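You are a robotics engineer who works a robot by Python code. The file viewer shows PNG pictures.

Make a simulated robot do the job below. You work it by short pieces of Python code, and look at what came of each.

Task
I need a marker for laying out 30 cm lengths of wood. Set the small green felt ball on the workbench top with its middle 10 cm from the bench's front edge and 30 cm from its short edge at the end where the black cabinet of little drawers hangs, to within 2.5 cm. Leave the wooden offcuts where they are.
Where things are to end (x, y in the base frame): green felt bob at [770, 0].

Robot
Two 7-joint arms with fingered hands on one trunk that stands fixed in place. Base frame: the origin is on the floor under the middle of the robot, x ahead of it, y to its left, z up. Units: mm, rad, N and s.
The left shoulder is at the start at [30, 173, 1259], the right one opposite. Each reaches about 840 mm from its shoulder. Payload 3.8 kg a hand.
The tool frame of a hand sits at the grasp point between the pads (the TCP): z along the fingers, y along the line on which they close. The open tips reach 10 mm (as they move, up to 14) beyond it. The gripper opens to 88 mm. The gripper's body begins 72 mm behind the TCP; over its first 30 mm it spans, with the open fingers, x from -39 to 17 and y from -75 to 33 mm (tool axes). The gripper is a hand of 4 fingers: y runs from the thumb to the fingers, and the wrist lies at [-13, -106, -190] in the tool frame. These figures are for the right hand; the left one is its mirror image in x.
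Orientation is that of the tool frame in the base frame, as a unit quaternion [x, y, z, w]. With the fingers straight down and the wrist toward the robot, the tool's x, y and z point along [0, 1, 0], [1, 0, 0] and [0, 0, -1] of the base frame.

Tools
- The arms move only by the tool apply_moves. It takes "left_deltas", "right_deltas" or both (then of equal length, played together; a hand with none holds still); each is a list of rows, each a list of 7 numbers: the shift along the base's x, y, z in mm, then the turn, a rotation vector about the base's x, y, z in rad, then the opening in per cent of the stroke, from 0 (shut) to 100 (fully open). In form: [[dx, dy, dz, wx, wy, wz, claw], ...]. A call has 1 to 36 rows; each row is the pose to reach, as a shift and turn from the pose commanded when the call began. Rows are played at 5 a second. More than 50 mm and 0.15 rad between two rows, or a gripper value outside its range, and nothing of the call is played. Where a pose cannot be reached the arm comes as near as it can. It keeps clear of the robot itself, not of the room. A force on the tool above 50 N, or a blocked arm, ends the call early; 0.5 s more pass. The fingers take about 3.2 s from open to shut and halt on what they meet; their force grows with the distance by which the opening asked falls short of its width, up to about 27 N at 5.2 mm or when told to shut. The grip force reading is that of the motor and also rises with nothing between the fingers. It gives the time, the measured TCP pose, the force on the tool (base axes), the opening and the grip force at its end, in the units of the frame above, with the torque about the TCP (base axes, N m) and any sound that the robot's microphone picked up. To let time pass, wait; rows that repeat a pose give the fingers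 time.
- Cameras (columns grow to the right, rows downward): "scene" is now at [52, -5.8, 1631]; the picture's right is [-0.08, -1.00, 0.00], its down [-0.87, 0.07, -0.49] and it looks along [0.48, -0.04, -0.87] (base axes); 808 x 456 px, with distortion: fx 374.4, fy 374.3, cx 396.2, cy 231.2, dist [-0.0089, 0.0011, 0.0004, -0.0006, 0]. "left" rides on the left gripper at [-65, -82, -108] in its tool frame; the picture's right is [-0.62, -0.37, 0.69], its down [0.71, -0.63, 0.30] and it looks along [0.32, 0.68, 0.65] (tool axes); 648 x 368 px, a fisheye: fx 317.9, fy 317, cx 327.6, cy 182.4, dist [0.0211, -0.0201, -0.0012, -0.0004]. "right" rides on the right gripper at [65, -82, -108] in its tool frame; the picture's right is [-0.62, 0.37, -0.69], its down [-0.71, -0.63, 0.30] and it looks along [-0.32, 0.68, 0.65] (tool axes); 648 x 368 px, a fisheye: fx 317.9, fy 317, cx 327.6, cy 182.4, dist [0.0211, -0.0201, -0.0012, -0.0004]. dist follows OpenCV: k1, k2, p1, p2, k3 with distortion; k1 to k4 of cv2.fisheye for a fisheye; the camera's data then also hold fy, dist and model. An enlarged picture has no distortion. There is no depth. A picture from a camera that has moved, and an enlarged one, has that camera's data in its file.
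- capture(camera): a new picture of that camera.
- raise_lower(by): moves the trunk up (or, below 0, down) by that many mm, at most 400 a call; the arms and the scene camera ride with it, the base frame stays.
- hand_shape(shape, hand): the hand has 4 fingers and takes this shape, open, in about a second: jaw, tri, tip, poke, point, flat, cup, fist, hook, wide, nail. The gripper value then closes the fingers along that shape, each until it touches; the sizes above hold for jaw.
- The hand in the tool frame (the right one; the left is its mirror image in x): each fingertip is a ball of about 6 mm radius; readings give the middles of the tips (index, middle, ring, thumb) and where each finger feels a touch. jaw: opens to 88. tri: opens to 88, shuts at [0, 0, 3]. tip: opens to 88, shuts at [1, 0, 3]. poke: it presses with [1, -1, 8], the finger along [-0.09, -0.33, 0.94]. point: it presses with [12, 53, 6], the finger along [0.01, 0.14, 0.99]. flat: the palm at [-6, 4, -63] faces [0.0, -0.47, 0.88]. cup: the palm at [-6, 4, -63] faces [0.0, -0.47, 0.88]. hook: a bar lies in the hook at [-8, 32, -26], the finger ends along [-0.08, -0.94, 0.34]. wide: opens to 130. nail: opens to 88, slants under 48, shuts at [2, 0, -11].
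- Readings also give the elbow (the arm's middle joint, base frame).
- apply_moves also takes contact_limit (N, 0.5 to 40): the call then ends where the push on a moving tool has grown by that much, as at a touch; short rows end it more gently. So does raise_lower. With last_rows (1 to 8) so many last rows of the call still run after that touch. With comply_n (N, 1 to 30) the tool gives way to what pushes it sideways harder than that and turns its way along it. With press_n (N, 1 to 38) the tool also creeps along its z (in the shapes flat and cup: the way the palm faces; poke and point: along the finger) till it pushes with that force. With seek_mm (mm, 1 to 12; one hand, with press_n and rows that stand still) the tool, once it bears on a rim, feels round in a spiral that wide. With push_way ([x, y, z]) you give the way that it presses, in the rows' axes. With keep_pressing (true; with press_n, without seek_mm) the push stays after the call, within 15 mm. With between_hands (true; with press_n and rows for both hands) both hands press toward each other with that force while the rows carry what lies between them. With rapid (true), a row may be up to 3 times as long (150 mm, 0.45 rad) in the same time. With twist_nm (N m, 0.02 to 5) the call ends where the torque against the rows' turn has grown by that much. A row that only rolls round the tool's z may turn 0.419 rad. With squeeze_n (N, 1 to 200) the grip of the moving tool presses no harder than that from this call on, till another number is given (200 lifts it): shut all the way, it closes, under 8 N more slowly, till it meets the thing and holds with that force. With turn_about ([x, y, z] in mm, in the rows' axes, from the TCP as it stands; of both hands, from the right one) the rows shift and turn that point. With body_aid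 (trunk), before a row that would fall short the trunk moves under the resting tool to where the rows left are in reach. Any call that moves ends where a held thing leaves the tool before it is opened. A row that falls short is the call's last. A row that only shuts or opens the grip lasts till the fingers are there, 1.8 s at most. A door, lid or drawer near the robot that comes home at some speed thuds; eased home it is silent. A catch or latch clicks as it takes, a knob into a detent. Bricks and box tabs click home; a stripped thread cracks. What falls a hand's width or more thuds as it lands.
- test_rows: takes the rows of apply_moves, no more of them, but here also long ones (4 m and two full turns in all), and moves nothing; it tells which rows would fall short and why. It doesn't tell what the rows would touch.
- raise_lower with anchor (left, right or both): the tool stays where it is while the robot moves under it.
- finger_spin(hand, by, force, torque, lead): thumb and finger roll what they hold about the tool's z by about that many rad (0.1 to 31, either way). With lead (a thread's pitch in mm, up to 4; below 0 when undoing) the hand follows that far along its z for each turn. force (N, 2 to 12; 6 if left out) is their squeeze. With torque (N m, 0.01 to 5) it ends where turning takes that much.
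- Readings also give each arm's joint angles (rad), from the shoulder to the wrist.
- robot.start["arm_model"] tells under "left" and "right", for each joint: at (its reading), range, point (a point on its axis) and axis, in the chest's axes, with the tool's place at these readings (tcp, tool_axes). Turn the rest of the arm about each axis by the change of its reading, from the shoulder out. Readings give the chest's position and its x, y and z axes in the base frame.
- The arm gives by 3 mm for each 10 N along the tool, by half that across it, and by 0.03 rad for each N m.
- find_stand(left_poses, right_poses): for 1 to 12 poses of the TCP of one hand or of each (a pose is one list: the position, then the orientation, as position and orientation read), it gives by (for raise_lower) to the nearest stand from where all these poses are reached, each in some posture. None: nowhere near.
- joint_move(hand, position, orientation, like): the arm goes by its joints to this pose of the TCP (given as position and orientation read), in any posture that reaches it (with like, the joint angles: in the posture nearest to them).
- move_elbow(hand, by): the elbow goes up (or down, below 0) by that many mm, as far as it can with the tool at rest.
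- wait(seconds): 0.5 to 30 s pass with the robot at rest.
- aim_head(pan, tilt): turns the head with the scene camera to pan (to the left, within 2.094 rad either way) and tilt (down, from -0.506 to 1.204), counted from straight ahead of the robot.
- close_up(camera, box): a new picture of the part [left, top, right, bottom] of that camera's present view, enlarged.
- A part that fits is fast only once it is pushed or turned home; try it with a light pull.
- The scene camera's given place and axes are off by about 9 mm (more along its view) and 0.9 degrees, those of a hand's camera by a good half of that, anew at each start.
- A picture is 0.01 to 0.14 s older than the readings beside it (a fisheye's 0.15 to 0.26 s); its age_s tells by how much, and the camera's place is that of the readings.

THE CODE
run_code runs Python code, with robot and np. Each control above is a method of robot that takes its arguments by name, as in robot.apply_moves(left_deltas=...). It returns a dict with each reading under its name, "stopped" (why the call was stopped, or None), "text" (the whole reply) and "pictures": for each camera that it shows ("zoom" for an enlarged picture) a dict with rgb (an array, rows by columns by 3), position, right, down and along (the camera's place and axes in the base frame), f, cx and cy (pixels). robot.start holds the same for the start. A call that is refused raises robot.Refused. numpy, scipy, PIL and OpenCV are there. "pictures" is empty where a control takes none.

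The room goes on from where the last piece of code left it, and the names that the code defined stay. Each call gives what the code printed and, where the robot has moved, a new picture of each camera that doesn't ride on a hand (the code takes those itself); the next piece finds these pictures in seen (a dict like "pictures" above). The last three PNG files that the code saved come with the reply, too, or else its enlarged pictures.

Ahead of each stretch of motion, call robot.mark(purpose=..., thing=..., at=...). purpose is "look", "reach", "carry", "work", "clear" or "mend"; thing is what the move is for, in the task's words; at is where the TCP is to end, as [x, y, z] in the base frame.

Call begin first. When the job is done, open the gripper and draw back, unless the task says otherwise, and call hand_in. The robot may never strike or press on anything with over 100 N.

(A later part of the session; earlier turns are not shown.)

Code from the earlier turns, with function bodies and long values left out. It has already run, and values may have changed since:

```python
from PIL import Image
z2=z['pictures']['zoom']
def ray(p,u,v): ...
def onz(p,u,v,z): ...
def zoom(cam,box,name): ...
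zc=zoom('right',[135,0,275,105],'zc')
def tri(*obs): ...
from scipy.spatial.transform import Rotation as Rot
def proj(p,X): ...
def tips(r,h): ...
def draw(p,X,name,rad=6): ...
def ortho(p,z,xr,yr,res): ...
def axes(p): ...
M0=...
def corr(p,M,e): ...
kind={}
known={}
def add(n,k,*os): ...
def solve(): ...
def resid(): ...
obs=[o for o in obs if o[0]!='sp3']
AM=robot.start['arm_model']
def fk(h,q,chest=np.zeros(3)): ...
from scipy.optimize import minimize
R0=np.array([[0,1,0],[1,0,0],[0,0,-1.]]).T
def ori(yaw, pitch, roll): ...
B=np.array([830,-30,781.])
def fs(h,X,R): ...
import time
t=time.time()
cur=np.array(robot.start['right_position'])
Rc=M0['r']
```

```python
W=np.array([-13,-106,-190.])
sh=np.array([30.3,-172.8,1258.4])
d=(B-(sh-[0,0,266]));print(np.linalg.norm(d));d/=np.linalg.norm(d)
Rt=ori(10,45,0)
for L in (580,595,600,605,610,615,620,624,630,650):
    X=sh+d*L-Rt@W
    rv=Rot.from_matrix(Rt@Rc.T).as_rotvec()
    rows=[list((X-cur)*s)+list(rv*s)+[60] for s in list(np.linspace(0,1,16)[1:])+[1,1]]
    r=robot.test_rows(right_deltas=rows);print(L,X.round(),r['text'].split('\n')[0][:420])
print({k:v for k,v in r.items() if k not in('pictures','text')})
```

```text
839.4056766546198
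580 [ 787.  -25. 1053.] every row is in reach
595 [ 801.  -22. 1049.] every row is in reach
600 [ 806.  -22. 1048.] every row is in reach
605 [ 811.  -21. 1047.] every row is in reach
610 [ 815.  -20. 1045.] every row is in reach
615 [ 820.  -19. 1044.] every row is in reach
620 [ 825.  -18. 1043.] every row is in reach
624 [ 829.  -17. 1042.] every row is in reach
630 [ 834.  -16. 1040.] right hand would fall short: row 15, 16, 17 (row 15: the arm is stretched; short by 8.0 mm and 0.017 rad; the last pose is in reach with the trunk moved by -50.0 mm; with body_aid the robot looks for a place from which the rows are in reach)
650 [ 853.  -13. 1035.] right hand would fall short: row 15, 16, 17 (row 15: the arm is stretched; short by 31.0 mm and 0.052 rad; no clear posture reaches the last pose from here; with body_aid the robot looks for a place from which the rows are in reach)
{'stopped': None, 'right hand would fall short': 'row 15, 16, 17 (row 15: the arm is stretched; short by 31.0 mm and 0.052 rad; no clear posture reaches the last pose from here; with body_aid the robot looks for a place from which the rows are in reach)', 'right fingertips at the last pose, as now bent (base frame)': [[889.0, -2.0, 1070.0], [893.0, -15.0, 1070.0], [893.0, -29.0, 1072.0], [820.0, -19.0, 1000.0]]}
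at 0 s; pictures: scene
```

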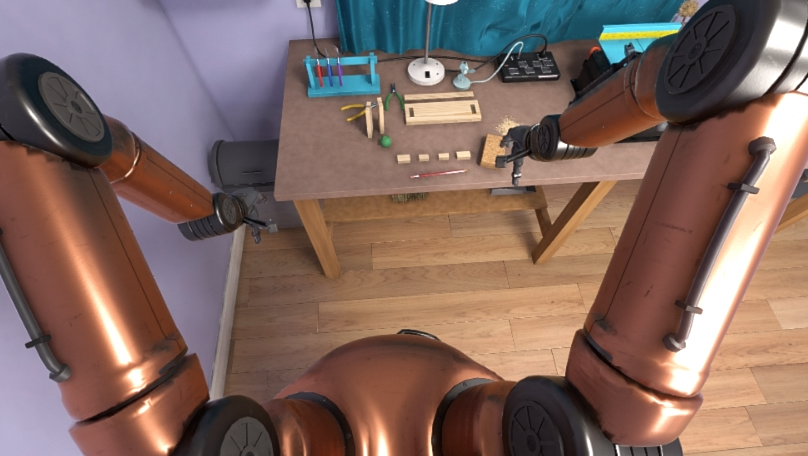

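```python
def gori(elev,ny,az,G=np.array([-1,0,4.])):
    u=G-W;u/=np.linalg.norm(u)
    from scipy.optimize import brentq
    f=lambda nx:np.array([nx,ny,-np.sqrt(max(0,1-nx*nx-ny*ny))])@u+np.sin(np.radians(elev))
    nx=brentq(f,0,np.sqrt(1-ny*ny));n=np.array([nx,ny,-np.sqrt(1-nx*nx-ny*ny)])
    e,a=np.radians([elev,az]);U=np.array([np.cos(e)*np.cos(a),np.cos(e)*np.sin(a),-np.sin(e)])
    return Rot.align_vectors([U,[0,0,1]],[u,n])[0].as_matrix()
Rg=gori(20,.25,10);print(Rg.round(3))
def smooth(n): s=np.linspace(0,1,n+1)[1:];return s*s*(3-2*s)
def mkrows(P0,R0_,poses):
    return [[float(v) for v in list(X-P0)+list(Rot.from_matrix(R@R0_.T).as_rotvec())+[g]] for X,R,g in poses]
up=np.array([0,0,266.])
Tg=B-Rg@np.array([-1,0,4.]);pre=Tg-85*Rg[:,2]+[0,0,10]
print(Tg,pre,np.linalg.norm(Tg+Rg@W-(sh-up)))
rv=Rot.from_matrix(Rg@Rc.T).as_rotvec();print(np.linalg.norm(rv))
path1=[(cur+(pre+up-cur)*s,Rot.from_rotvec(rv*s).as_matrix()@Rc,100-40*s) for s in smooth(15)]
path2=[(pre+up+(Tg-pre)*s,Rg,60) for s in smooth(8)]
Tp=Tg+[-60,30,0]
path3=[(Tg+up+(Tp-Tg)*s+[0,0,20*np.sin(np.pi*s)],Rg,60) for s in smooth(8)]
r=robot.test_rows(right_deltas=mkrows(cur,Rc,path1+path2+path3));print(r['text'])
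r=robot.test_rows(right_deltas=mkrows(cur,Rc,path1+path2));print(r['text'])
for ex in (3,6,9):
    r=robot.test_rows(right_deltas=mkrows(cur,Rc,path1+path2+[(Tg+up+[ex,0,0],Rg,60)]));print(ex,r['text'])
```

```text
[[ 0.245  0.723  0.646]
 [ 0.577 -0.644  0.502]
 [ 0.779  0.25  -0.575]]
[827.66153976 -31.43151917 784.07934353] [772.77050222 -74.12096541 842.96272697] 619.3504212109415
1.1182533649658508
every row is in reach
right fingertips at the last pose, as now bent (base frame): [[806.0, -29.0, 1066.0], [804.0, -37.0, 1055.0], [799.0, -47.0, 1046.0], [733.0, 32.0, 1038.0]]
every row is in reach
right fingertips at the last pose, as now bent (base frame): [[866.0, -59.0, 1066.0], [864.0, -67.0, 1055.0], [859.0, -77.0, 1046.0], [793.0, 2.0, 1038.0]]
3 every row is in reach
right fingertips at the last pose, as now bent (base frame): [[869.0, -59.0, 1066.0], [867.0, -67.0, 1055.0], [862.0, -77.0, 1046.0], [796.0, 2.0, 1038.0]]
6 every row is in reach
right fingertips at the last pose, as now bent (base frame): [[872.0, -59.0, 1066.0], [870.0, -67.0, 1055.0], [865.0, -77.0, 1046.0], [799.0, 2.0, 1038.0]]
9 right hand would fall short: row 24 (row 24: the arm is stretched; short by 7.0 mm and 0.0 rad; the last pose is in reach with the trunk moved by -50.0 mm; with body_aid the robot looks for a place from which the rows are in reach)
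right fingertips at the last pose, as now bent (base frame): [[875.0, -59.0, 1066.0], [873.0, -67.0, 1055.0], [868.0, -77.0, 1046.0], [802.0, 2.0, 1038.0]]
at 0 s; pictures: scene
```

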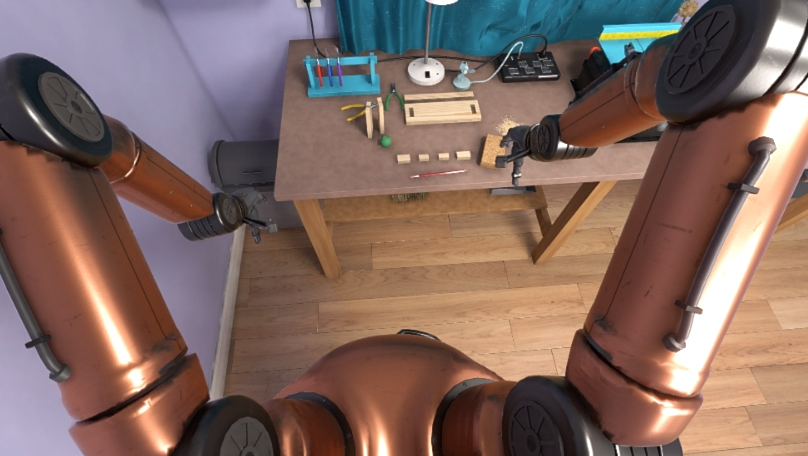

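```python
robot.mark(purpose='reach',thing='small green felt ball',at=[float(v) for v in pre])
r=robot.hand_shape(shape='tri',hand='right');print(r['right_fingertips'])
r=robot.apply_moves(right_deltas=mkrows(cur,Rc,path1));print(r['text']);r1=r
c1=robot.capture(camera='right')['pictures']['right']
Image.fromarray(c1['rgb']).resize((1296,736),Image.LANCZOS).save('right.png')
```

```text
[[7.1, 49.2, 1.6], [-7.1, 49.8, 3.0], [-21.1, -6.2, -41.4], [0.2, -49.3, 1.0]]
clock: 5.0
left_position: [482.6, 260.3, 943.5]
left_orientation: [0.707, 0.707, 0.0, 0.0]
left_ft_force: [-0.3, 0.3, -0.2]
left_wrist_torque: [0.0, 0.02, 0.0]
left_grip_width: 87.4
left_grasp_force: 0.1
left_shape: jaw
left_fingertips: [[-4.2, 48.5, 1.1], [8.5, 50.3, 2.0], [22.5, 50.2, -0.1], [0.9, -50.7, 1.0]]
left_joint angles: [0.157, 0.841, -0.262, 2.056, -0.188, -0.468, -0.178]
left_elbow: [288.7, 284.8, 1417.2]
right_position: [772.6, -72.7, 1108.7]
right_orientation: [0.785, 0.414, 0.454, -0.078]
right_ft_force: [-0.3, 0.7, -0.1]
right_wrist_torque: [-0.01, -0.01, 0.03]
right_grip_width: 53.0
right_grasp_force: 0.0
right_shape: tri
right_fingertips: [[6.8, 31.8, 4.2], [-7.7, 32.8, 3.6], [-20.9, -5.2, -45.9], [-0.4, -32.5, 3.0]]
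right_joint angles: [-0.101, 1.162, -0.059, 1.215, 0.314, -0.517, 0.421]
right_elbow: [338.4, -180.6, 1358.1]
right joints allow a turn about the tool's z of: [0.349, -1.571]
trunk travel left (down, up): [-266.0, 324.0]
chest position: [0.8, 0.7, 1258.1]
chest axes: [[1.0, 0.0, -0.0004], [0.0, 1.0, 0.0], [0.0004, 0.0, 1.0]]
head pan, tilt: [-0.082, 1.065]
at 5 s; pictures: scene, right.png
```

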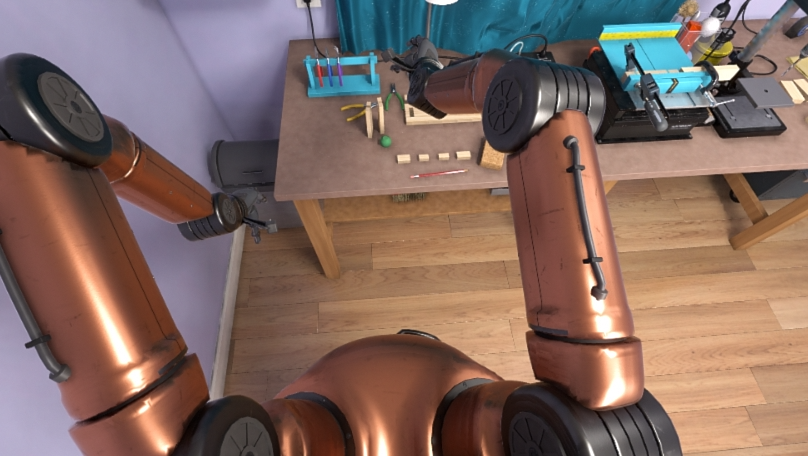

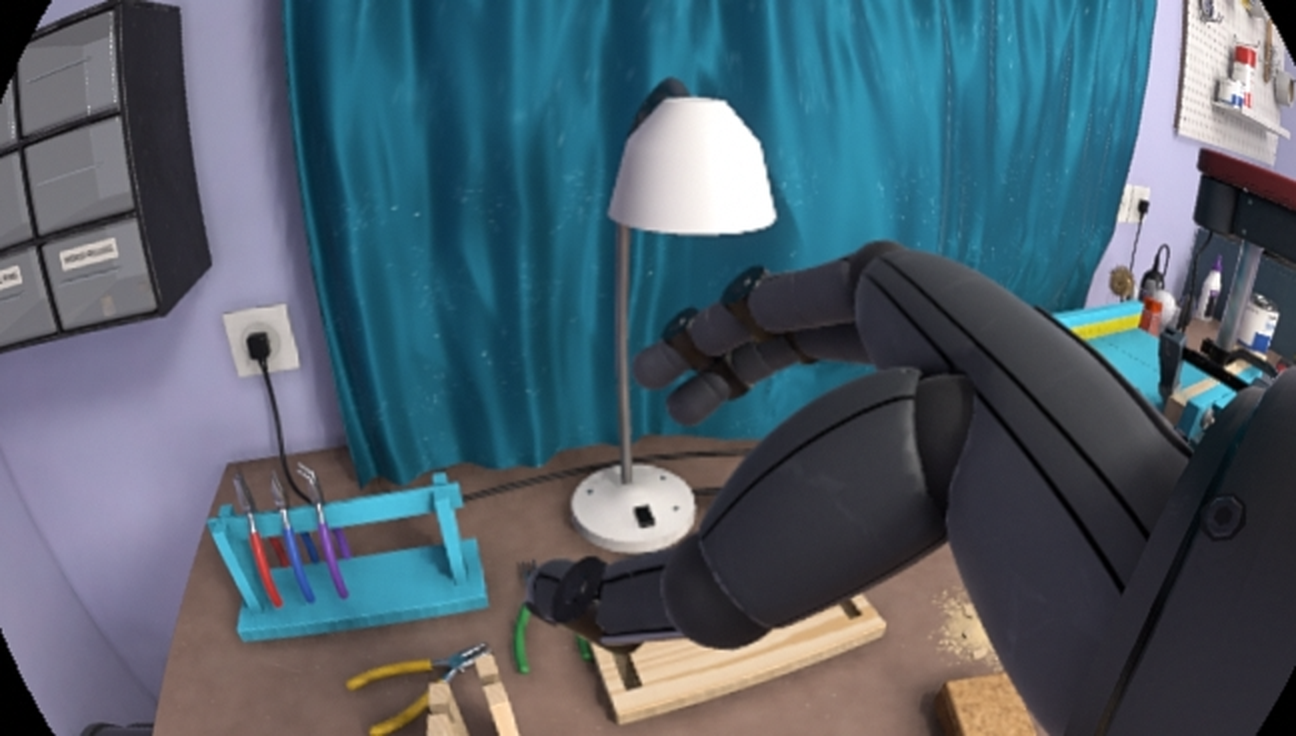

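```python
zg=zoom('right',[150,250,330,368],'zg')
robot.mark(purpose='reach',thing='small green felt ball',at=[float(v) for v in pre])
r=robot.raise_lower(by=-266);print(r['text']);r2=r
c2=robot.capture(camera='right')['pictures']['right']
Image.fromarray(c2['rgb']).resize((1296,736),Image.LANCZOS).save('right.png')
u,v=proj(c2,B)[0];print(u,v)
zh=zoom('right',[int(u-80),int(v-100),int(u+80),int(min(368,v+60))],'zh')
S2=robot.capture(camera='scene')['pictures']['scene'];u,v=proj(S2,B)[0];print(u,v)
zi=zoom('scene',[int(u-70),int(max(0,v-45)),int(u+70),int(v+45)],'zi')
```

```text
clock: 8.9
left_position: [481.9, 262.5, 676.7]
left_orientation: [0.707, 0.707, 0.0, 0.0]
left_ft_force: [-0.8, -0.9, -0.5]
left_wrist_torque: [0.03, -0.02, 0.03]
left_grip_width: 87.4
left_grasp_force: 0.0
left_shape: jaw
left_fingertips: [[-4.2, 48.5, 1.1], [8.5, 50.3, 2.0], [22.5, 50.2, -0.1], [0.9, -50.7, 1.0]]
left_joint angles: [0.157, 0.843, -0.264, 2.054, -0.19, -0.468, -0.176]
left_elbow: [289.6, 285.5, 1152.4]
right_position: [773.5, -74.5, 843.6]
right_orientation: [0.785, 0.414, 0.454, -0.078]
right_ft_force: [-0.7, 0.4, -0.9]
right_wrist_torque: [-0.02, -0.01, 0.01]
right_grip_width: 53.0
right_grasp_force: 0.1
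right_shape: tri
right_fingertips: [[6.8, 31.8, 4.2], [-7.7, 32.8, 3.6], [-20.9, -5.2, -45.9], [-0.4, -32.5, 3.0]]
right_joint angles: [-0.105, 1.162, -0.068, 1.215, 0.311, -0.515, 0.431]
right_elbow: [340.2, -180.0, 1091.5]
trunk travel left (down, up): [0.0, 590.0]
chest position: [0.3, 0.9, 993.1]
chest axes: [[1.0, 0.0, -0.0005], [0.0, 1.0, -0.0001], [0.0005, 0.0001, 1.0]]
head pan, tilt: [-0.082, 1.065]
235.66107156889478 274.70630294761423
379.5211186730816 64.67672886675811
at 9 s; pictures: scene, right.png, zh.png, zi.png
```

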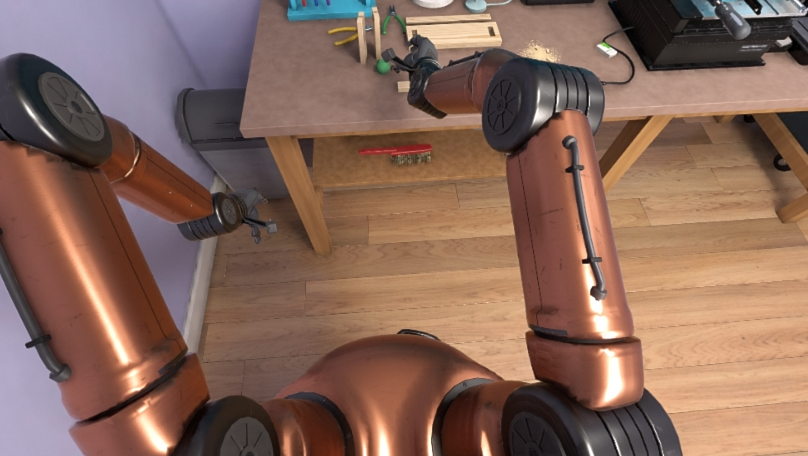

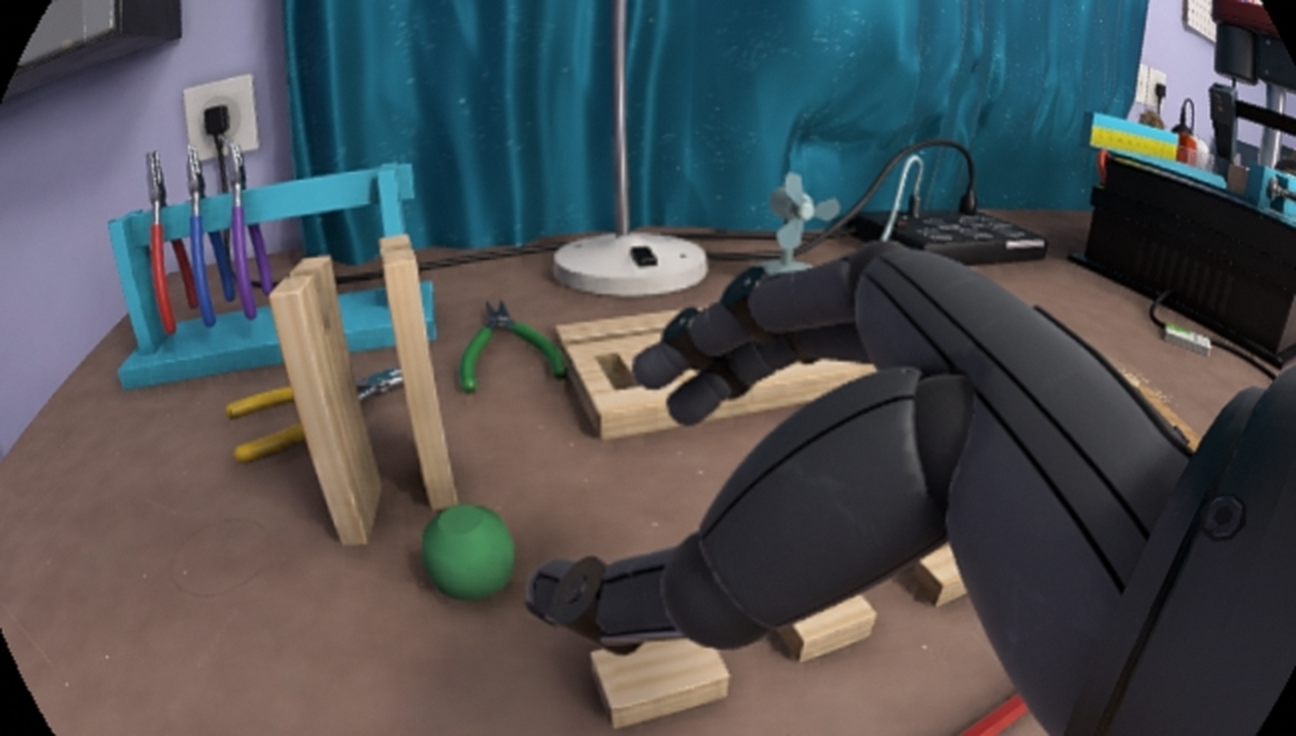

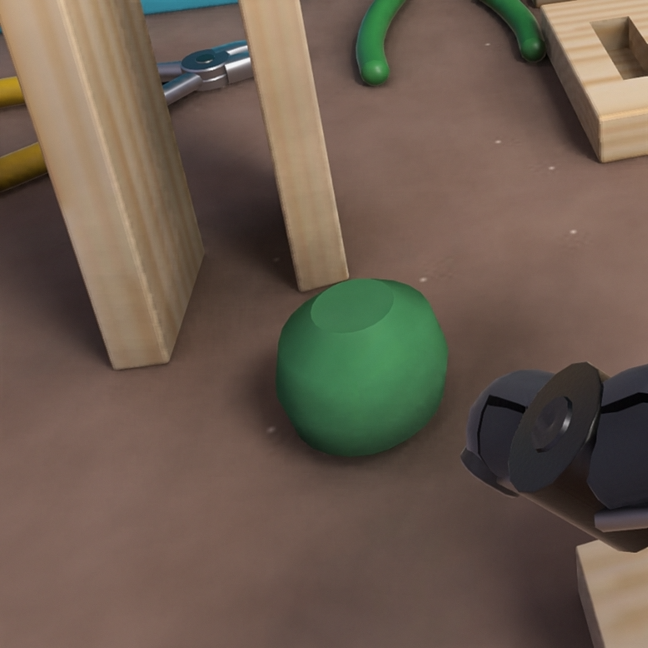

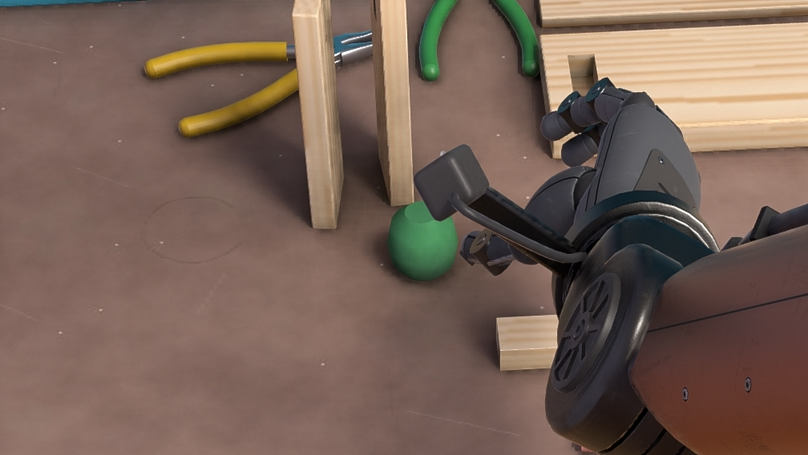

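```python
M2=Rot.from_quat(r2['right_orientation']).as_matrix();Ms=axes(S2)
add('ball','free',('r',zh,362,367,2.5,M2),('s',zi,422.5,241,1.5,Ms))
add('balltop','free',('r',zh,352.5,306,2,M2))
add('b2foot','top',('r',zh,349,280,2,M2),('s',zi,413,204,1.5,Ms))
add('b1foot','top',('r',zh,170,363,2,M2),('s',zi,336,228,1.5,Ms))
add('k0','top',('r',zh,498,141.5,2,M2))
add('k1','top',('r',zh,551.5,168,2,M2),('s',zi,525,157,1.5,Ms))
add('k5','top',('s',zi,323,364,1.5,Ms))
add('o1FLb','top',('r',c2,614/2-.25,728/2-.25,.7,M2),('s',zi,501,371,1.5,Ms))
add('o1FRb','top',('r',c2,727/2-.25,697/2-.25,.7,M2))
t2=tips(r2,'right')
known['ri2']=t2[0];add('ri2','known',('s',zi,554,127,4,Ms),('r',c2,655/2,368/2,2.5,M2))
known['rm2']=t2[1];add('rm2','known',('s',zi,575,153,4,Ms),('r',c2,688/2,405/2,2.5,M2))
E,H,P=solve();resid()
zhc=corr(zh,M2,E['r'])
print('dia',np.linalg.norm(ray(zhc,276,370)[1]-ray(zhc,448,360)[1])*np.linalg.norm(P['ball']-zhc['position']),(457-388)/zi['f']*((P['ball']-corr(zi,Ms,E['s'])['position'])@zi['along']))
```

```text
rms 0.42864194041785103 max 1.3688845739322033 h 758.9695741433032 1.454120233841207
s [ -2.1227  -6.9361 -13.5494  -0.0115  -0.0036  -0.0042]
l [ 4.7911 -0.7494  1.7718 -0.0009  0.      0.0065]
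r [-3.4533  2.3792  2.1553  0.0047 -0.0005  0.0022]
corner [671.3 298.5 759. ] [2.  1.  1.6]
cornerlow [667.1 297.4 735.7] [ 7.7  3.4 10.1]
sp1 [666.1 263.2 761.8] [4.2 1.7 5.5]
sp2 [666.1 280.8 748.5] [4.9 2.1 6.5]
BL [1370.5  296.1  758.9] [5.  1.8 1.6]
balltop [833.2 -30.2 789.9] [2.3 0.7 1.8]
ball [833.3 -30.1 773.7] [2.3 0.7 1.9]
ptip [ 701.5 -263.1  781.6] [7.  2.3 9.6]
b2foot [880.5 -28.1 758.9] [2.1 0.7 1.6]
b1foot [864.7  11.4 759. ] [2.1 0.7 1.5]
b2top [881.6 -28.1 867. ] [3.  1.1 2.2]
o1FRb [758.7 -98.3 759. ] [1.6 0.7 1.5]
o1FLb [759.1 -61.9 759. ] [1.6 0.7 1.5]
o1BLt [780.8 -61.7 770.6] [2.5 0.9 2.6]
o1BRt [779.1 -98.5 772.3] [2.7 0.9 2.9]
k0 [930.8 -74.5 758.7] [2.2 0.7 1.5]
k1 [911.8 -86.6 758.8] [2.1 0.7 1.5]
k2 [ 887.1 -133.1  759. ] [2.1 0.8 1.6]
k3 [ 844.2 -105.4  759. ] [2.  0.8 1.6]
k4 [ 833.  -150.8  758.9] [1.9 0.8 1.6]
k5 [769.   21.3 759.1] [1.8 0.7 1.5]
k6 [ 735.5 -110.4  759.1] [1.7 0.7 1.6]
k7 [ 747.7 -169.2  759. ] [1.7 0.8 1.6]
k8 [692.6 -45.  759.1] [1.6 0.7 1.6]
k9 [ 672.4 -147.   759.1] [1.5 0.7 1.6]
dia 33.48395576172942 33.411566835038556
at 9 s; pictures: none, as the robot has not moved
```

```python
zj=zoom('right',[240,150,400,330],'zj');draw(corr(zj,M2,E['r']),t2,'zj');print(proj(corr(zj,M2,E['r']),t2))
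zk=zoom('scene',[370,30,440,85],'zk');draw(corr(zk,Ms,E['s']),t2,'zk');print(proj(corr(zk,Ms,E['s']),t2))
sh2=np.array(r2['chest position'])+[29.6,-173.4,.3]
B=P['ball'].copy();print(np.linalg.norm(B-sh2),np.degrees(np.arcsin((sh2-B)[2]/np.linalg.norm(B-sh2))))
for rr in (robot.start,r1,r2):
    X,R,pts=fk('right',rr['right_joint angles'],np.array(rr['chest position']));print(X-rr['right_position'])
print(R.T@(pts[5]-X))
```

```text
[[353.96347007 118.91134891]
 [413.324335   176.37041357]
 [691.48571652 371.95651093]
 [199.97780643 502.66197257]]
[[437.33715673 111.47904192]
 [471.81591901 153.73273605]
 [527.26527849 279.30488871]
 [314.15117843 309.87997873]]
844.9687662011885 15.072202308035674
[0.71080826 0.78391613 0.65697195]
[0.63854961 0.65124774 1.53498359]
[-0.70574184  2.05348056  1.55647551]
[ -12.52372519 -105.91847144 -189.745715  ]
at 9 s; pictures: zj.png, zk.png
```

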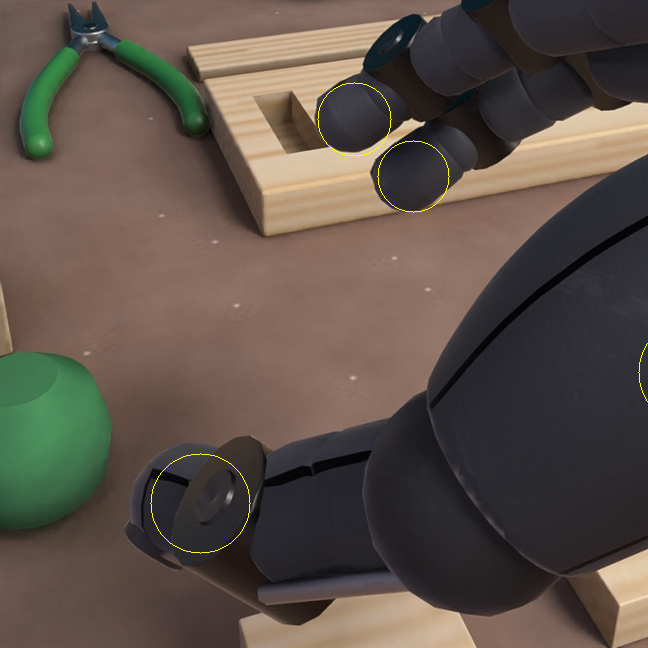

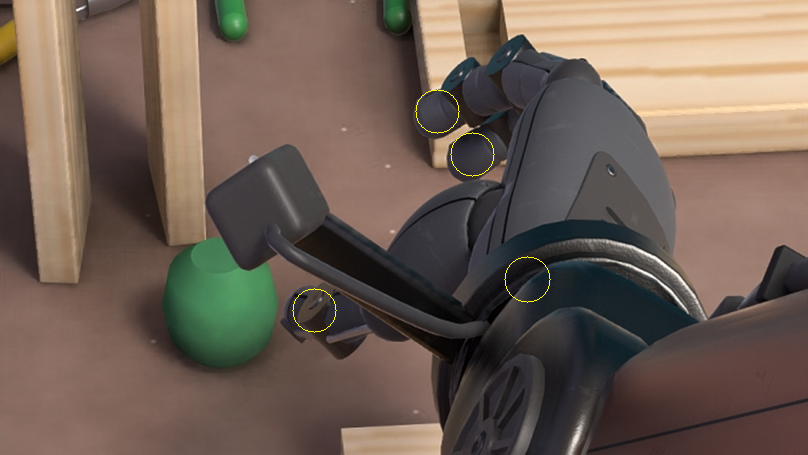

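```python
G=np.array([-3,2.5,5.5]);Rg2=gori(19,.25,10,G);Tg=B-Rg2@G
print(Rg2.round(3),Tg,Tg[2]-H,np.linalg.norm(Tg+Rg2@W-sh2))
print(robot.test_rows(right_deltas=[[0,0,0,0,0,0,60]])['text']);print(t2.round(1));print((np.array(r2['right_fingertips'])@Rg.T+pre).round(1))
rv2=Rot.from_matrix(Rg2@Rg.T).as_rotvec()
path2=[(pre+(Tg-pre)*s+[0,0,5*np.sin(np.pi*s)],Rot.from_rotvec(rv2*s).as_matrix()@Rg,60-4*s) for s in smooth(12)]
print([round(np.linalg.norm(X+R@W-sh2),1) for X,R,g in path2])
print([ (R.T@(B-X)).round() for X,R,g in path2])
print(robot.test_rows(right_deltas=mkrows(pre,Rg,path2))['text'])
```

```text
[[ 0.227  0.722  0.654]
 [ 0.562 -0.645  0.517]
 [ 0.795  0.25  -0.552]] [828.56432359 -29.67783408 778.47561203] 19.50603789111915 621.8700398893835
every row is in reach
right fingertips at the last pose, as now bent (base frame): [[801.0, -88.0, 855.0], [797.0, -97.0, 844.0], [734.0, -104.0, 853.0], [751.0, -50.0, 834.0]]
[[ 800.8  -89.   854.5]
 [ 797.6  -98.3  843.9]
 [ 734.9 -106.1  852.4]
 [ 751.9  -52.3  833.3]]
[[ 800.1  -88.6  853.8]
 [ 796.9  -97.9  843.1]
 [ 734.3 -105.9  851.8]
 [ 751.1  -51.9  832.8]]
[np.float64(550.9), np.float64(554.5), np.float64(560.0), np.float64(567.0), np.float64(575.1), np.float64(583.9), np.float64(592.9), np.float64(601.7), np.float64(609.6), np.float64(616.0), np.float64(620.3), np.float64(621.9)]
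[array([-14.,  -2.,  99.]), array([-14.,  -2.,  95.]), array([-14.,  -2.,  87.]), array([-14.,  -2.,  78.]), array([-14.,  -1.,  68.]), array([-13.,  -1.,  56.]), array([-11.,  -0.,  44.]), array([-9.,  0., 32.]), array([-7.,  1., 22.]), array([-5.,  2., 13.]), array([-4.,  2.,  8.]), array([-3.,  2.,  5.])]
every row is in reach
right fingertips at the last pose, as now bent (base frame): [[856.0, -43.0, 791.0], [853.0, -53.0, 780.0], [790.0, -60.0, 787.0], [807.0, -6.0, 770.0]]
at 9 s; pictures: scene
```

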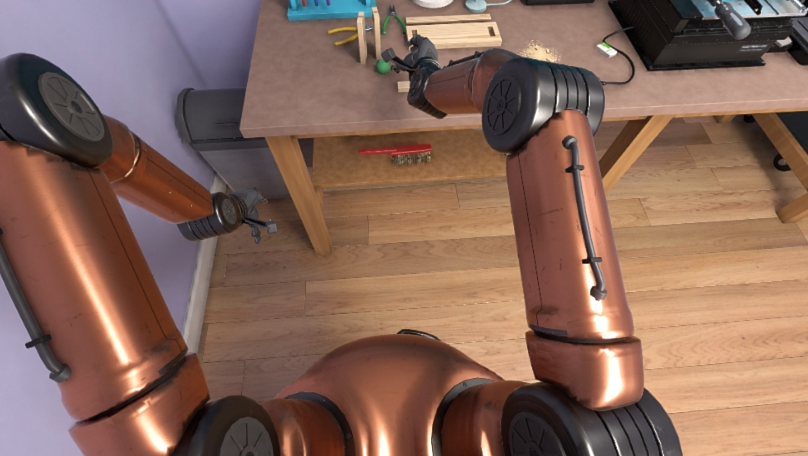

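```python
robot.mark(purpose='reach',thing='small green felt ball',at=[float(v) for v in Tg])
r=robot.apply_moves(right_deltas=mkrows(pre,Rg,path2),contact_limit=5);r3=r
def show(r): print('\n'.join(l for l in r['text'].split('\n') if not l.startswith('left')),'\nstopped',r['stopped'])
show(r)
M3=Rot.from_quat(r['right_orientation']).as_matrix()
print('ball in tool',M3.T@(B-r['right_position']))
c3=robot.capture(camera='right')['pictures']['right']
Image.fromarray(c3['rgb']).resize((1296,736),Image.LANCZOS).save('right.png')
zl=zoom('right',[220,150,400,330],'zl');print(proj(corr(zl,M3,E['r']),B))
zm=zoom('scene',[345,35,425,100],'zm');print(proj(corr(zm,Ms,E['s']),np.vstack([B,tips(r,'right')])))
```

```text
clock: 13.4
right_position: [829.2, -28.6, 780.1]
right_orientation: [0.778, 0.413, 0.465, -0.088]
right_ft_force: [0.0, -0.6, -0.7]
right_wrist_torque: [-0.01, -0.01, -0.01]
right_grip_width: 50.7
right_grasp_force: 0.1
right_shape: tri
right_fingertips: [[6.9, 31.1, 4.0], [-8.6, 31.0, 3.1], [-20.9, -5.2, -45.9], [-0.1, -32.3, 2.9]]
right_joint angles: [-0.124, 1.682, -0.218, 0.365, 0.815, -0.208, 0.089]
right_elbow: [344.9, -117.9, 937.7]
right joints allow a turn about the tool's z of: [0.0, 0.0]
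trunk travel left (down, up): [0.0, 590.0]
chest position: [0.3, 0.8, 993.0]
chest axes: [[1.0, 0.0, -0.0004], [0.0, 1.0, 0.0], [0.0004, 0.0, 1.0]]
head pan, tilt: [-0.082, 1.065] 
stopped None
ball in tool [-5.04958157  2.35678788  5.4053073 ]
[[358.99456342 295.03749581]]
[[387.24736574 221.22438687]
 [417.81521357 132.30442743]
 [445.32380168 169.06828493]
 [484.84712855 265.44253529]
 [323.00329792 282.78285823]]
at 13 s; pictures: scene, right.png, zl.png, zm.png
```

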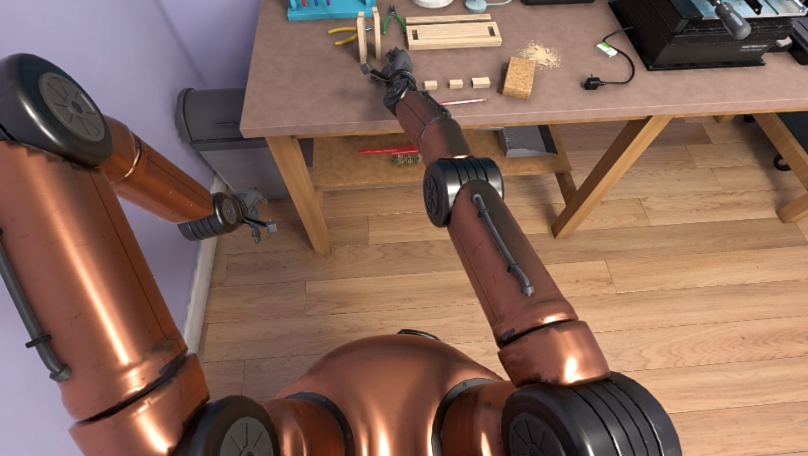

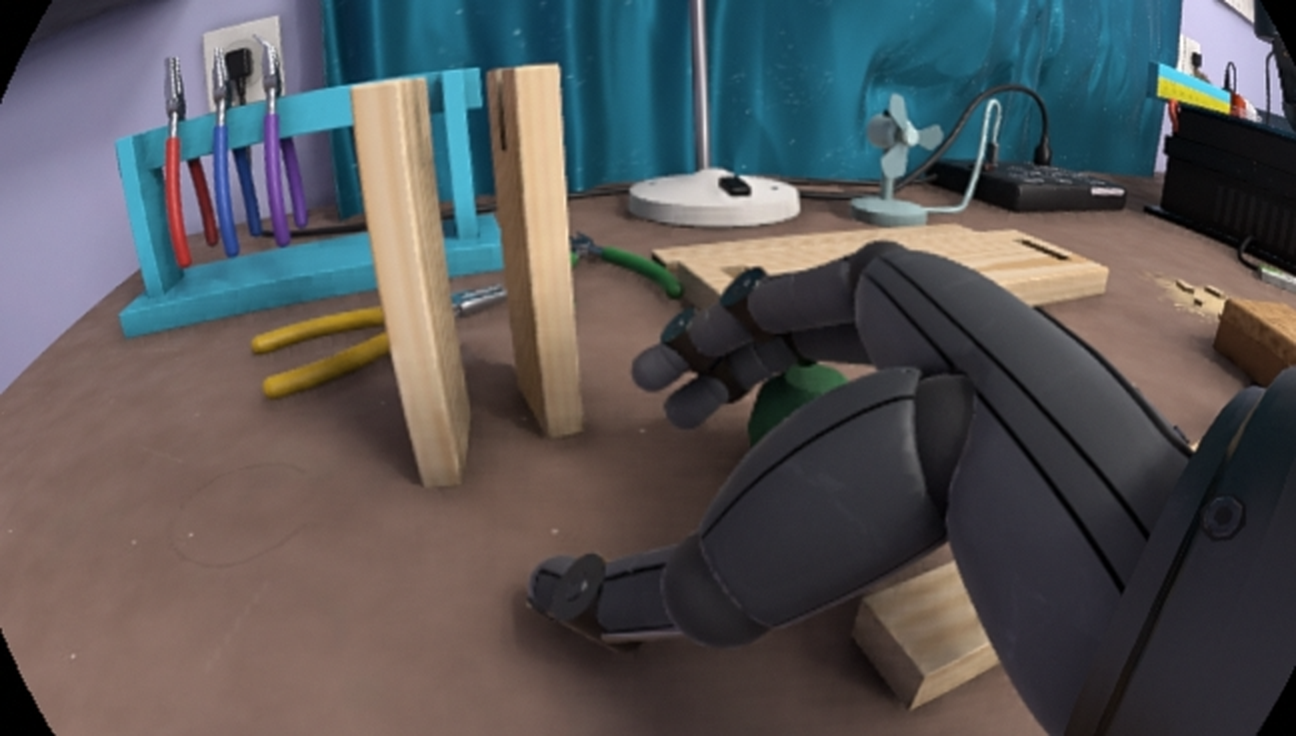

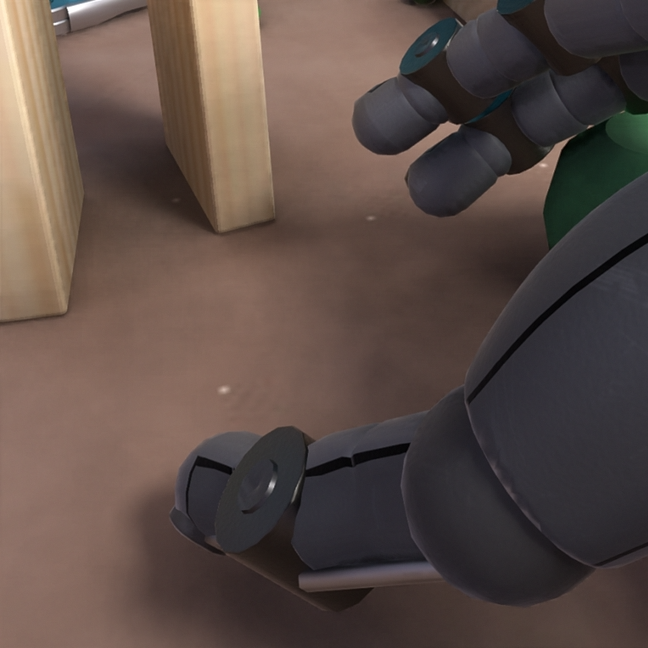

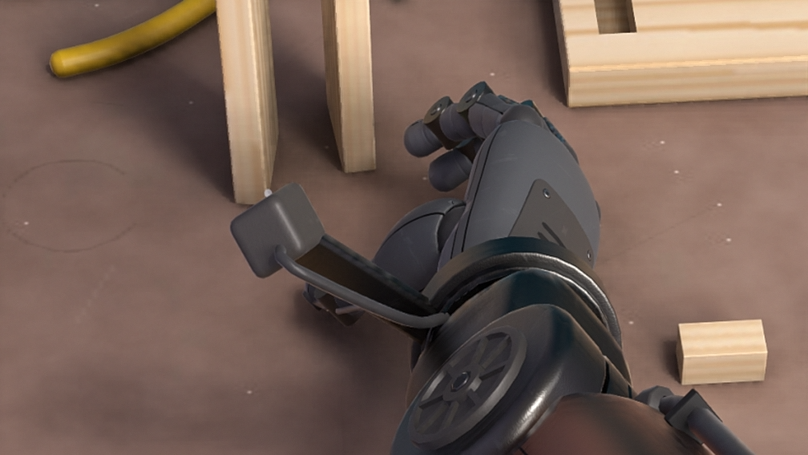

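```python
zn=zoom('right',[355,155,455,245],'zn')
Image.fromarray((255*(zn['rgb']/255.)**.65).astype(np.uint8)).save('zn.png')
c3c=corr(c3,M3,E['r'])
print('top',onz(c3c,816/2,381/2,H+30.5))
print('offcut FL',onz(c3c,911/2,709/2,H),P['o1FLb'])
zlc=corr(zl,M3,E['r']);print(onz(zlc,275,221,H),P['b2foot'],onz(zlc,67,316,H),P['b1foot'])
print(tips(r3,'right'))
```

```text
top [835.19395099 -79.37202107 789.46957414]
offcut FL [759.59596413 -61.57805749 758.96957414] [759.08619138 -61.85137041 758.95588033]
[879.24148544 -27.23452095 758.96957414] [880.45065815 -28.12532858 758.93302319] [863.36088934  11.77271436 758.96957414] [864.66644383  11.40591835 758.95332711]
[[855.90013002 -42.65238773 791.07512897]
 [851.73454795 -51.75081785 779.20346122]
 [790.82353799 -60.89632495 787.50638634]
 [807.660697    -6.36593814 770.43486061]]
at 13 s; pictures: zn.png
```

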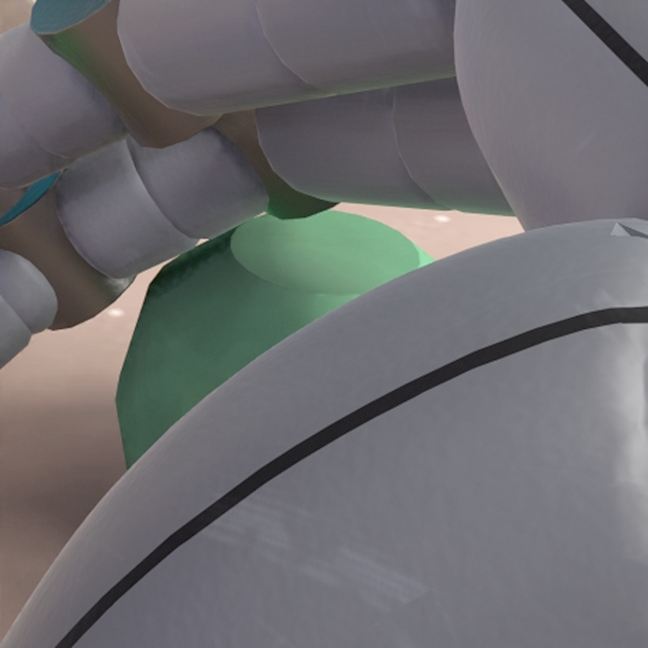

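```python
znc=corr(zn,M3,E['r']);Bt=onz(znc,326,252,H+30.7);print(Bt,np.linalg.norm(onz(znc,231,245,H+30.7)-onz(znc,420,260,H+30.7)),np.linalg.norm(onz(zhc,311,314,H+30.7)-onz(zhc,394,298,H+30.7)))
from scipy.interpolate import CubicSpline
def spl(pts,n):
    pts=np.array(pts,float);t=np.r_[0,np.cumsum(np.linalg.norm(np.diff(pts,axis=0),axis=1))];return CubicSpline(t/t[-1],pts,bc_type='natural')(smooth(n))
D=spl([[0,0,0],[-1,1,14],[-4,-7,28],[-8,-30,33],[-11,-57,27]],10)
rows=[[float(v) for v in d]+[0,0,0,56] for d in D]
t=robot.test_rows(right_deltas=rows)['text'];print(t)
assert t.startswith('every row')
cmd=Tg+D[-1]
robot.mark(purpose='mend',thing='small green felt ball',at=[float(v) for v in cmd])
r=robot.apply_moves(right_deltas=rows);r4=r;show(r)
M4=Rot.from_quat(r['right_orientation']).as_matrix()
c4=robot.capture(camera='right')['pictures']['right']
Image.fromarray(c4['rgb']).resize((1296,736),Image.LANCZOS).save('right.png')
zo=zoom('right',[220,170,400,350],'zo');print(proj(corr(zo,M4,E['r']),[Bt,Bt-[0,0,15.5]]))
```

```text
[836.037265   -79.93081827 789.66957414] 15.446930142297745 15.735474480292783
every row is in reach
right fingertips at the last pose, as now bent (base frame): [[845.0, -100.0, 818.0], [841.0, -109.0, 806.0], [779.0, -117.0, 814.0], [797.0, -63.0, 797.0]]
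clock: 15.7
right_position: [818.3, -85.7, 805.9]
right_orientation: [0.779, 0.412, 0.464, -0.088]
right_ft_force: [0.5, -0.4, 0.3]
right_wrist_torque: [0.0, 0.01, 0.01]
right_grip_width: 50.7
right_grasp_force: 0.1
right_shape: tri
right_fingertips: [[6.9, 31.1, 4.0], [-8.6, 31.0, 3.1], [-20.9, -5.2, -45.9], [-0.1, -32.3, 2.9]]
right_joint angles: [-0.019, 1.398, -0.019, 0.81, 0.248, -0.354, 0.429]
right_elbow: [354.7, -175.5, 1012.5]
right joints allow a turn about the tool's z of: [0.175, -0.873]
trunk travel left (down, up): [0.0, 590.0]
chest position: [0.3, 0.9, 993.0]
chest axes: [[1.0, 0.0, -0.0004], [0.0, 1.0, -0.0001], [0.0004, 0.0001, 1.0]]
head pan, tilt: [-0.082, 1.065] 
stopped None
[[299.87139858 249.42199746]
 [305.43799698 320.36254634]]
at 16 s; pictures: scene, right.png, zo.png
```

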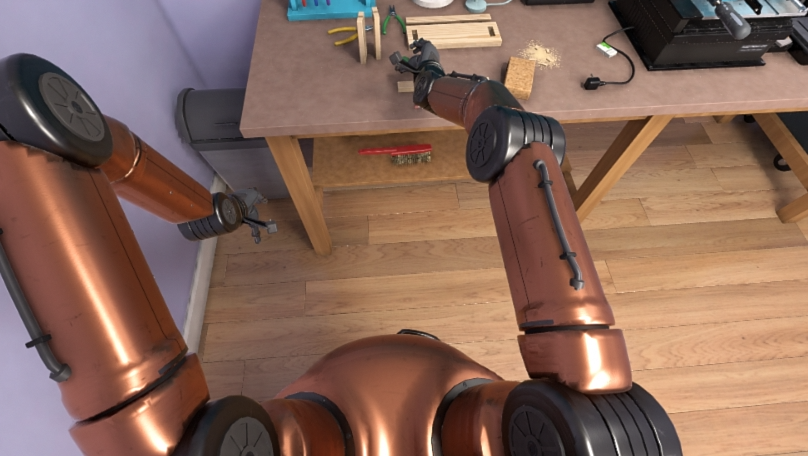

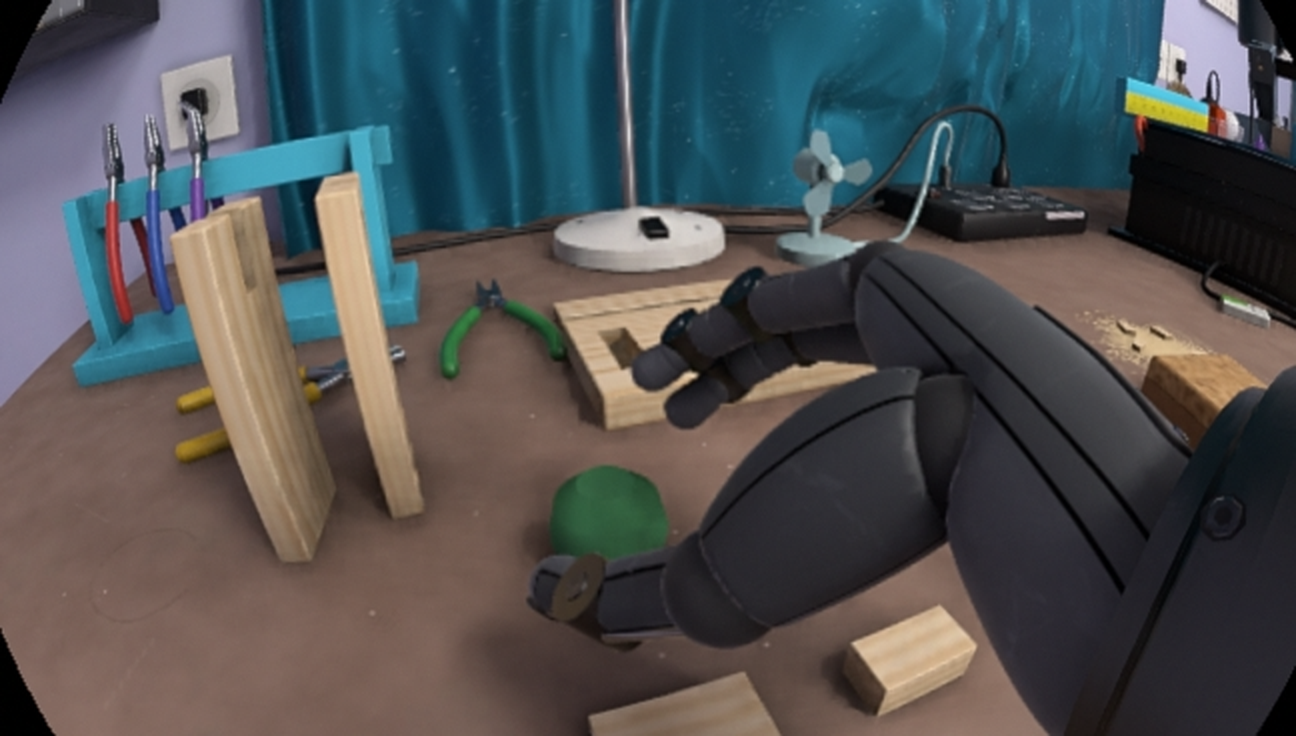

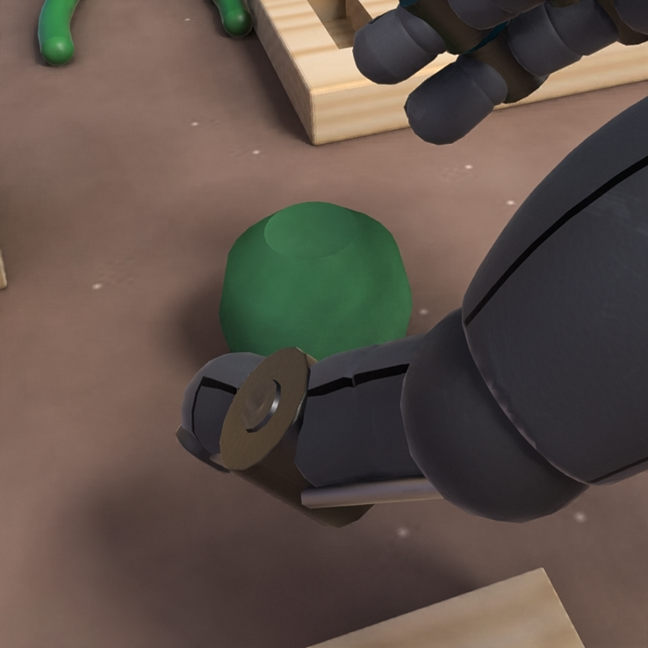

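```python
zoc=corr(zo,M4,E['r'])
Bt=onz(zoc,311,230,H+30.7);print(Bt,onz(zoc,316,299,H+15))
print('checks',onz(zoc,194,124,H),P['k0'],onz(zoc,256,152,H),P['k1'],onz(zoc,423,311,H),P['k3'],onz(zoc,543,568,H+13),P['o1BRt'])
B2=np.r_[Bt[:2],H+15]
for el in (19,21,22,24):
    G=np.array([-2.5,1.5,4.5]);Rn=gori(el,.22,8,G);Tn=B2-Rn@G
    print(el,Tn.round(1),np.linalg.norm(Tn+Rn@W-sh2).round(1),Rn[2].round(2),[(Tn+Rn@np.array(a)).round() for a in ([0,-32.3,3],[0,-42,-15],[0,-45,-45],[-25,12,-18],[-21,-5,-46])])
```

```text
[840.42139951 -83.0086508  789.66957414] [840.86765958 -83.11993089 773.96957414]
checks [933.18471409 -74.21486363 758.96957414] [930.79104177 -74.54531192 758.71201011] [914.39325463 -86.66121063 758.96957414] [911.79808839 -86.58735117 758.84121257] [ 846.87443354 -105.68329742  758.96957414] [ 844.15953471 -105.36328101  759.01979053] [781.62863121 -98.4633817  771.96957414] [779.05255153 -98.54409334 772.28367132]
19 [837.  -82.9 778.1] 622.8 [ 0.81  0.22 -0.54] [array([817., -59., 769.]), array([798., -62., 777.]), array([776., -75., 792.]), array([ 827., -113.,  770.]), array([ 797., -114.,  785.])]
21 [837.1 -82.8 778.2] 623.7 [ 0.79  0.22 -0.57] [array([816., -60., 769.]), array([798., -62., 778.]), array([776., -75., 794.]), array([ 827., -114.,  771.]), array([ 798., -114.,  787.])]
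22 [837.2 -82.8 778.2] 624.3 [ 0.78  0.22 -0.59] [array([816., -60., 769.]), array([798., -62., 778.]), array([776., -75., 795.]), array([ 827., -114.,  772.]), array([ 798., -114.,  788.])]
24 [837.3 -82.7 778.3] 625.8 [ 0.75  0.22 -0.63] [array([816., -60., 769.]), array([798., -62., 778.]), array([777., -75., 797.]), array([ 827., -114.,  774.]), array([ 799., -114.,  790.])]
at 16 s; pictures: none, as the robot has not moved
```

```python
B2=np.array([839.6,-83,H+15]);G=np.array([-2.5,2,5]);Rn=gori(19.5,.23,7.5,G);Tn=B2-Rn@G
print(Tn,np.linalg.norm(Tn+Rn@W-sh2))
rvn=Rot.from_matrix(Rn@Rg2.T).as_rotvec()
path=[(cmd+(Tn-cmd)*s+[0,0,2*np.sin(np.pi*s)],Rot.from_rotvec(rvn*s).as_matrix()@Rg2,56) for s in smooth(6)]
rows=mkrows(cmd,Rg2,path)
t=robot.test_rows(right_deltas=rows)['text'];print(t)
assert t.startswith('every row')
robot.mark(purpose='reach',thing='small green felt ball',at=[float(v) for v in Tn])
r=robot.apply_moves(right_deltas=rows,contact_limit=5);r5=r;show(r);cmd=Tn.copy()
M5=Rot.from_quat(r['right_orientation']).as_matrix()
print('ball in tool',M5.T@(B2-r['right_position']))
c5=robot.capture(camera='right')['pictures']['right']
Image.fromarray(c5['rgb']).resize((1296,736),Image.LANCZOS).save('right.png')
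zp=zoom('right',[220,150,400,330],'zp');print(proj(corr(zp,M5,E['r']),[B2,B2+[0,0,15.7]]))
```

```text
[835.51970438 -82.74691289 778.27505142] 621.4728526404785
every row is in reach
right fingertips at the last pose, as now bent (base frame): [[862.0, -97.0, 790.0], [857.0, -106.0, 778.0], [795.0, -112.0, 786.0], [816.0, -58.0, 770.0]]
clock: 17.7
right_position: [835.9, -83.1, 779.8]
right_orientation: [0.792, 0.389, 0.465, -0.081]
right_ft_force: [-0.2, -0.5, -0.2]
right_wrist_torque: [0.01, -0.03, 0.0]
right_grip_width: 50.7
right_grasp_force: 0.1
right_shape: tri
right_fingertips: [[6.9, 31.1, 4.0], [-8.6, 31.0, 3.1], [-20.9, -5.2, -45.9], [-0.1, -32.3, 2.9]]
right_joint angles: [-0.063, 1.641, -0.229, 0.393, 0.75, -0.192, 0.168]
right_elbow: [348.3, -143.8, 942.3]
right joints allow a turn about the tool's z of: [0.0, 0.0]
trunk travel left (down, up): [0.0, 590.0]
chest position: [0.3, 0.9, 993.0]
chest axes: [[1.0, 0.0, -0.0004], [0.0, 1.0, -0.0001], [0.0004, 0.0001, 1.0]]
head pan, tilt: [-0.082, 1.065] 
stopped None
ball in tool [-3.61760361  1.12725982  5.77374186]
[[346.47163947 303.19846928]
 [341.33695191 212.98767148]]
at 18 s; pictures: scene, right.png, zp.png
```

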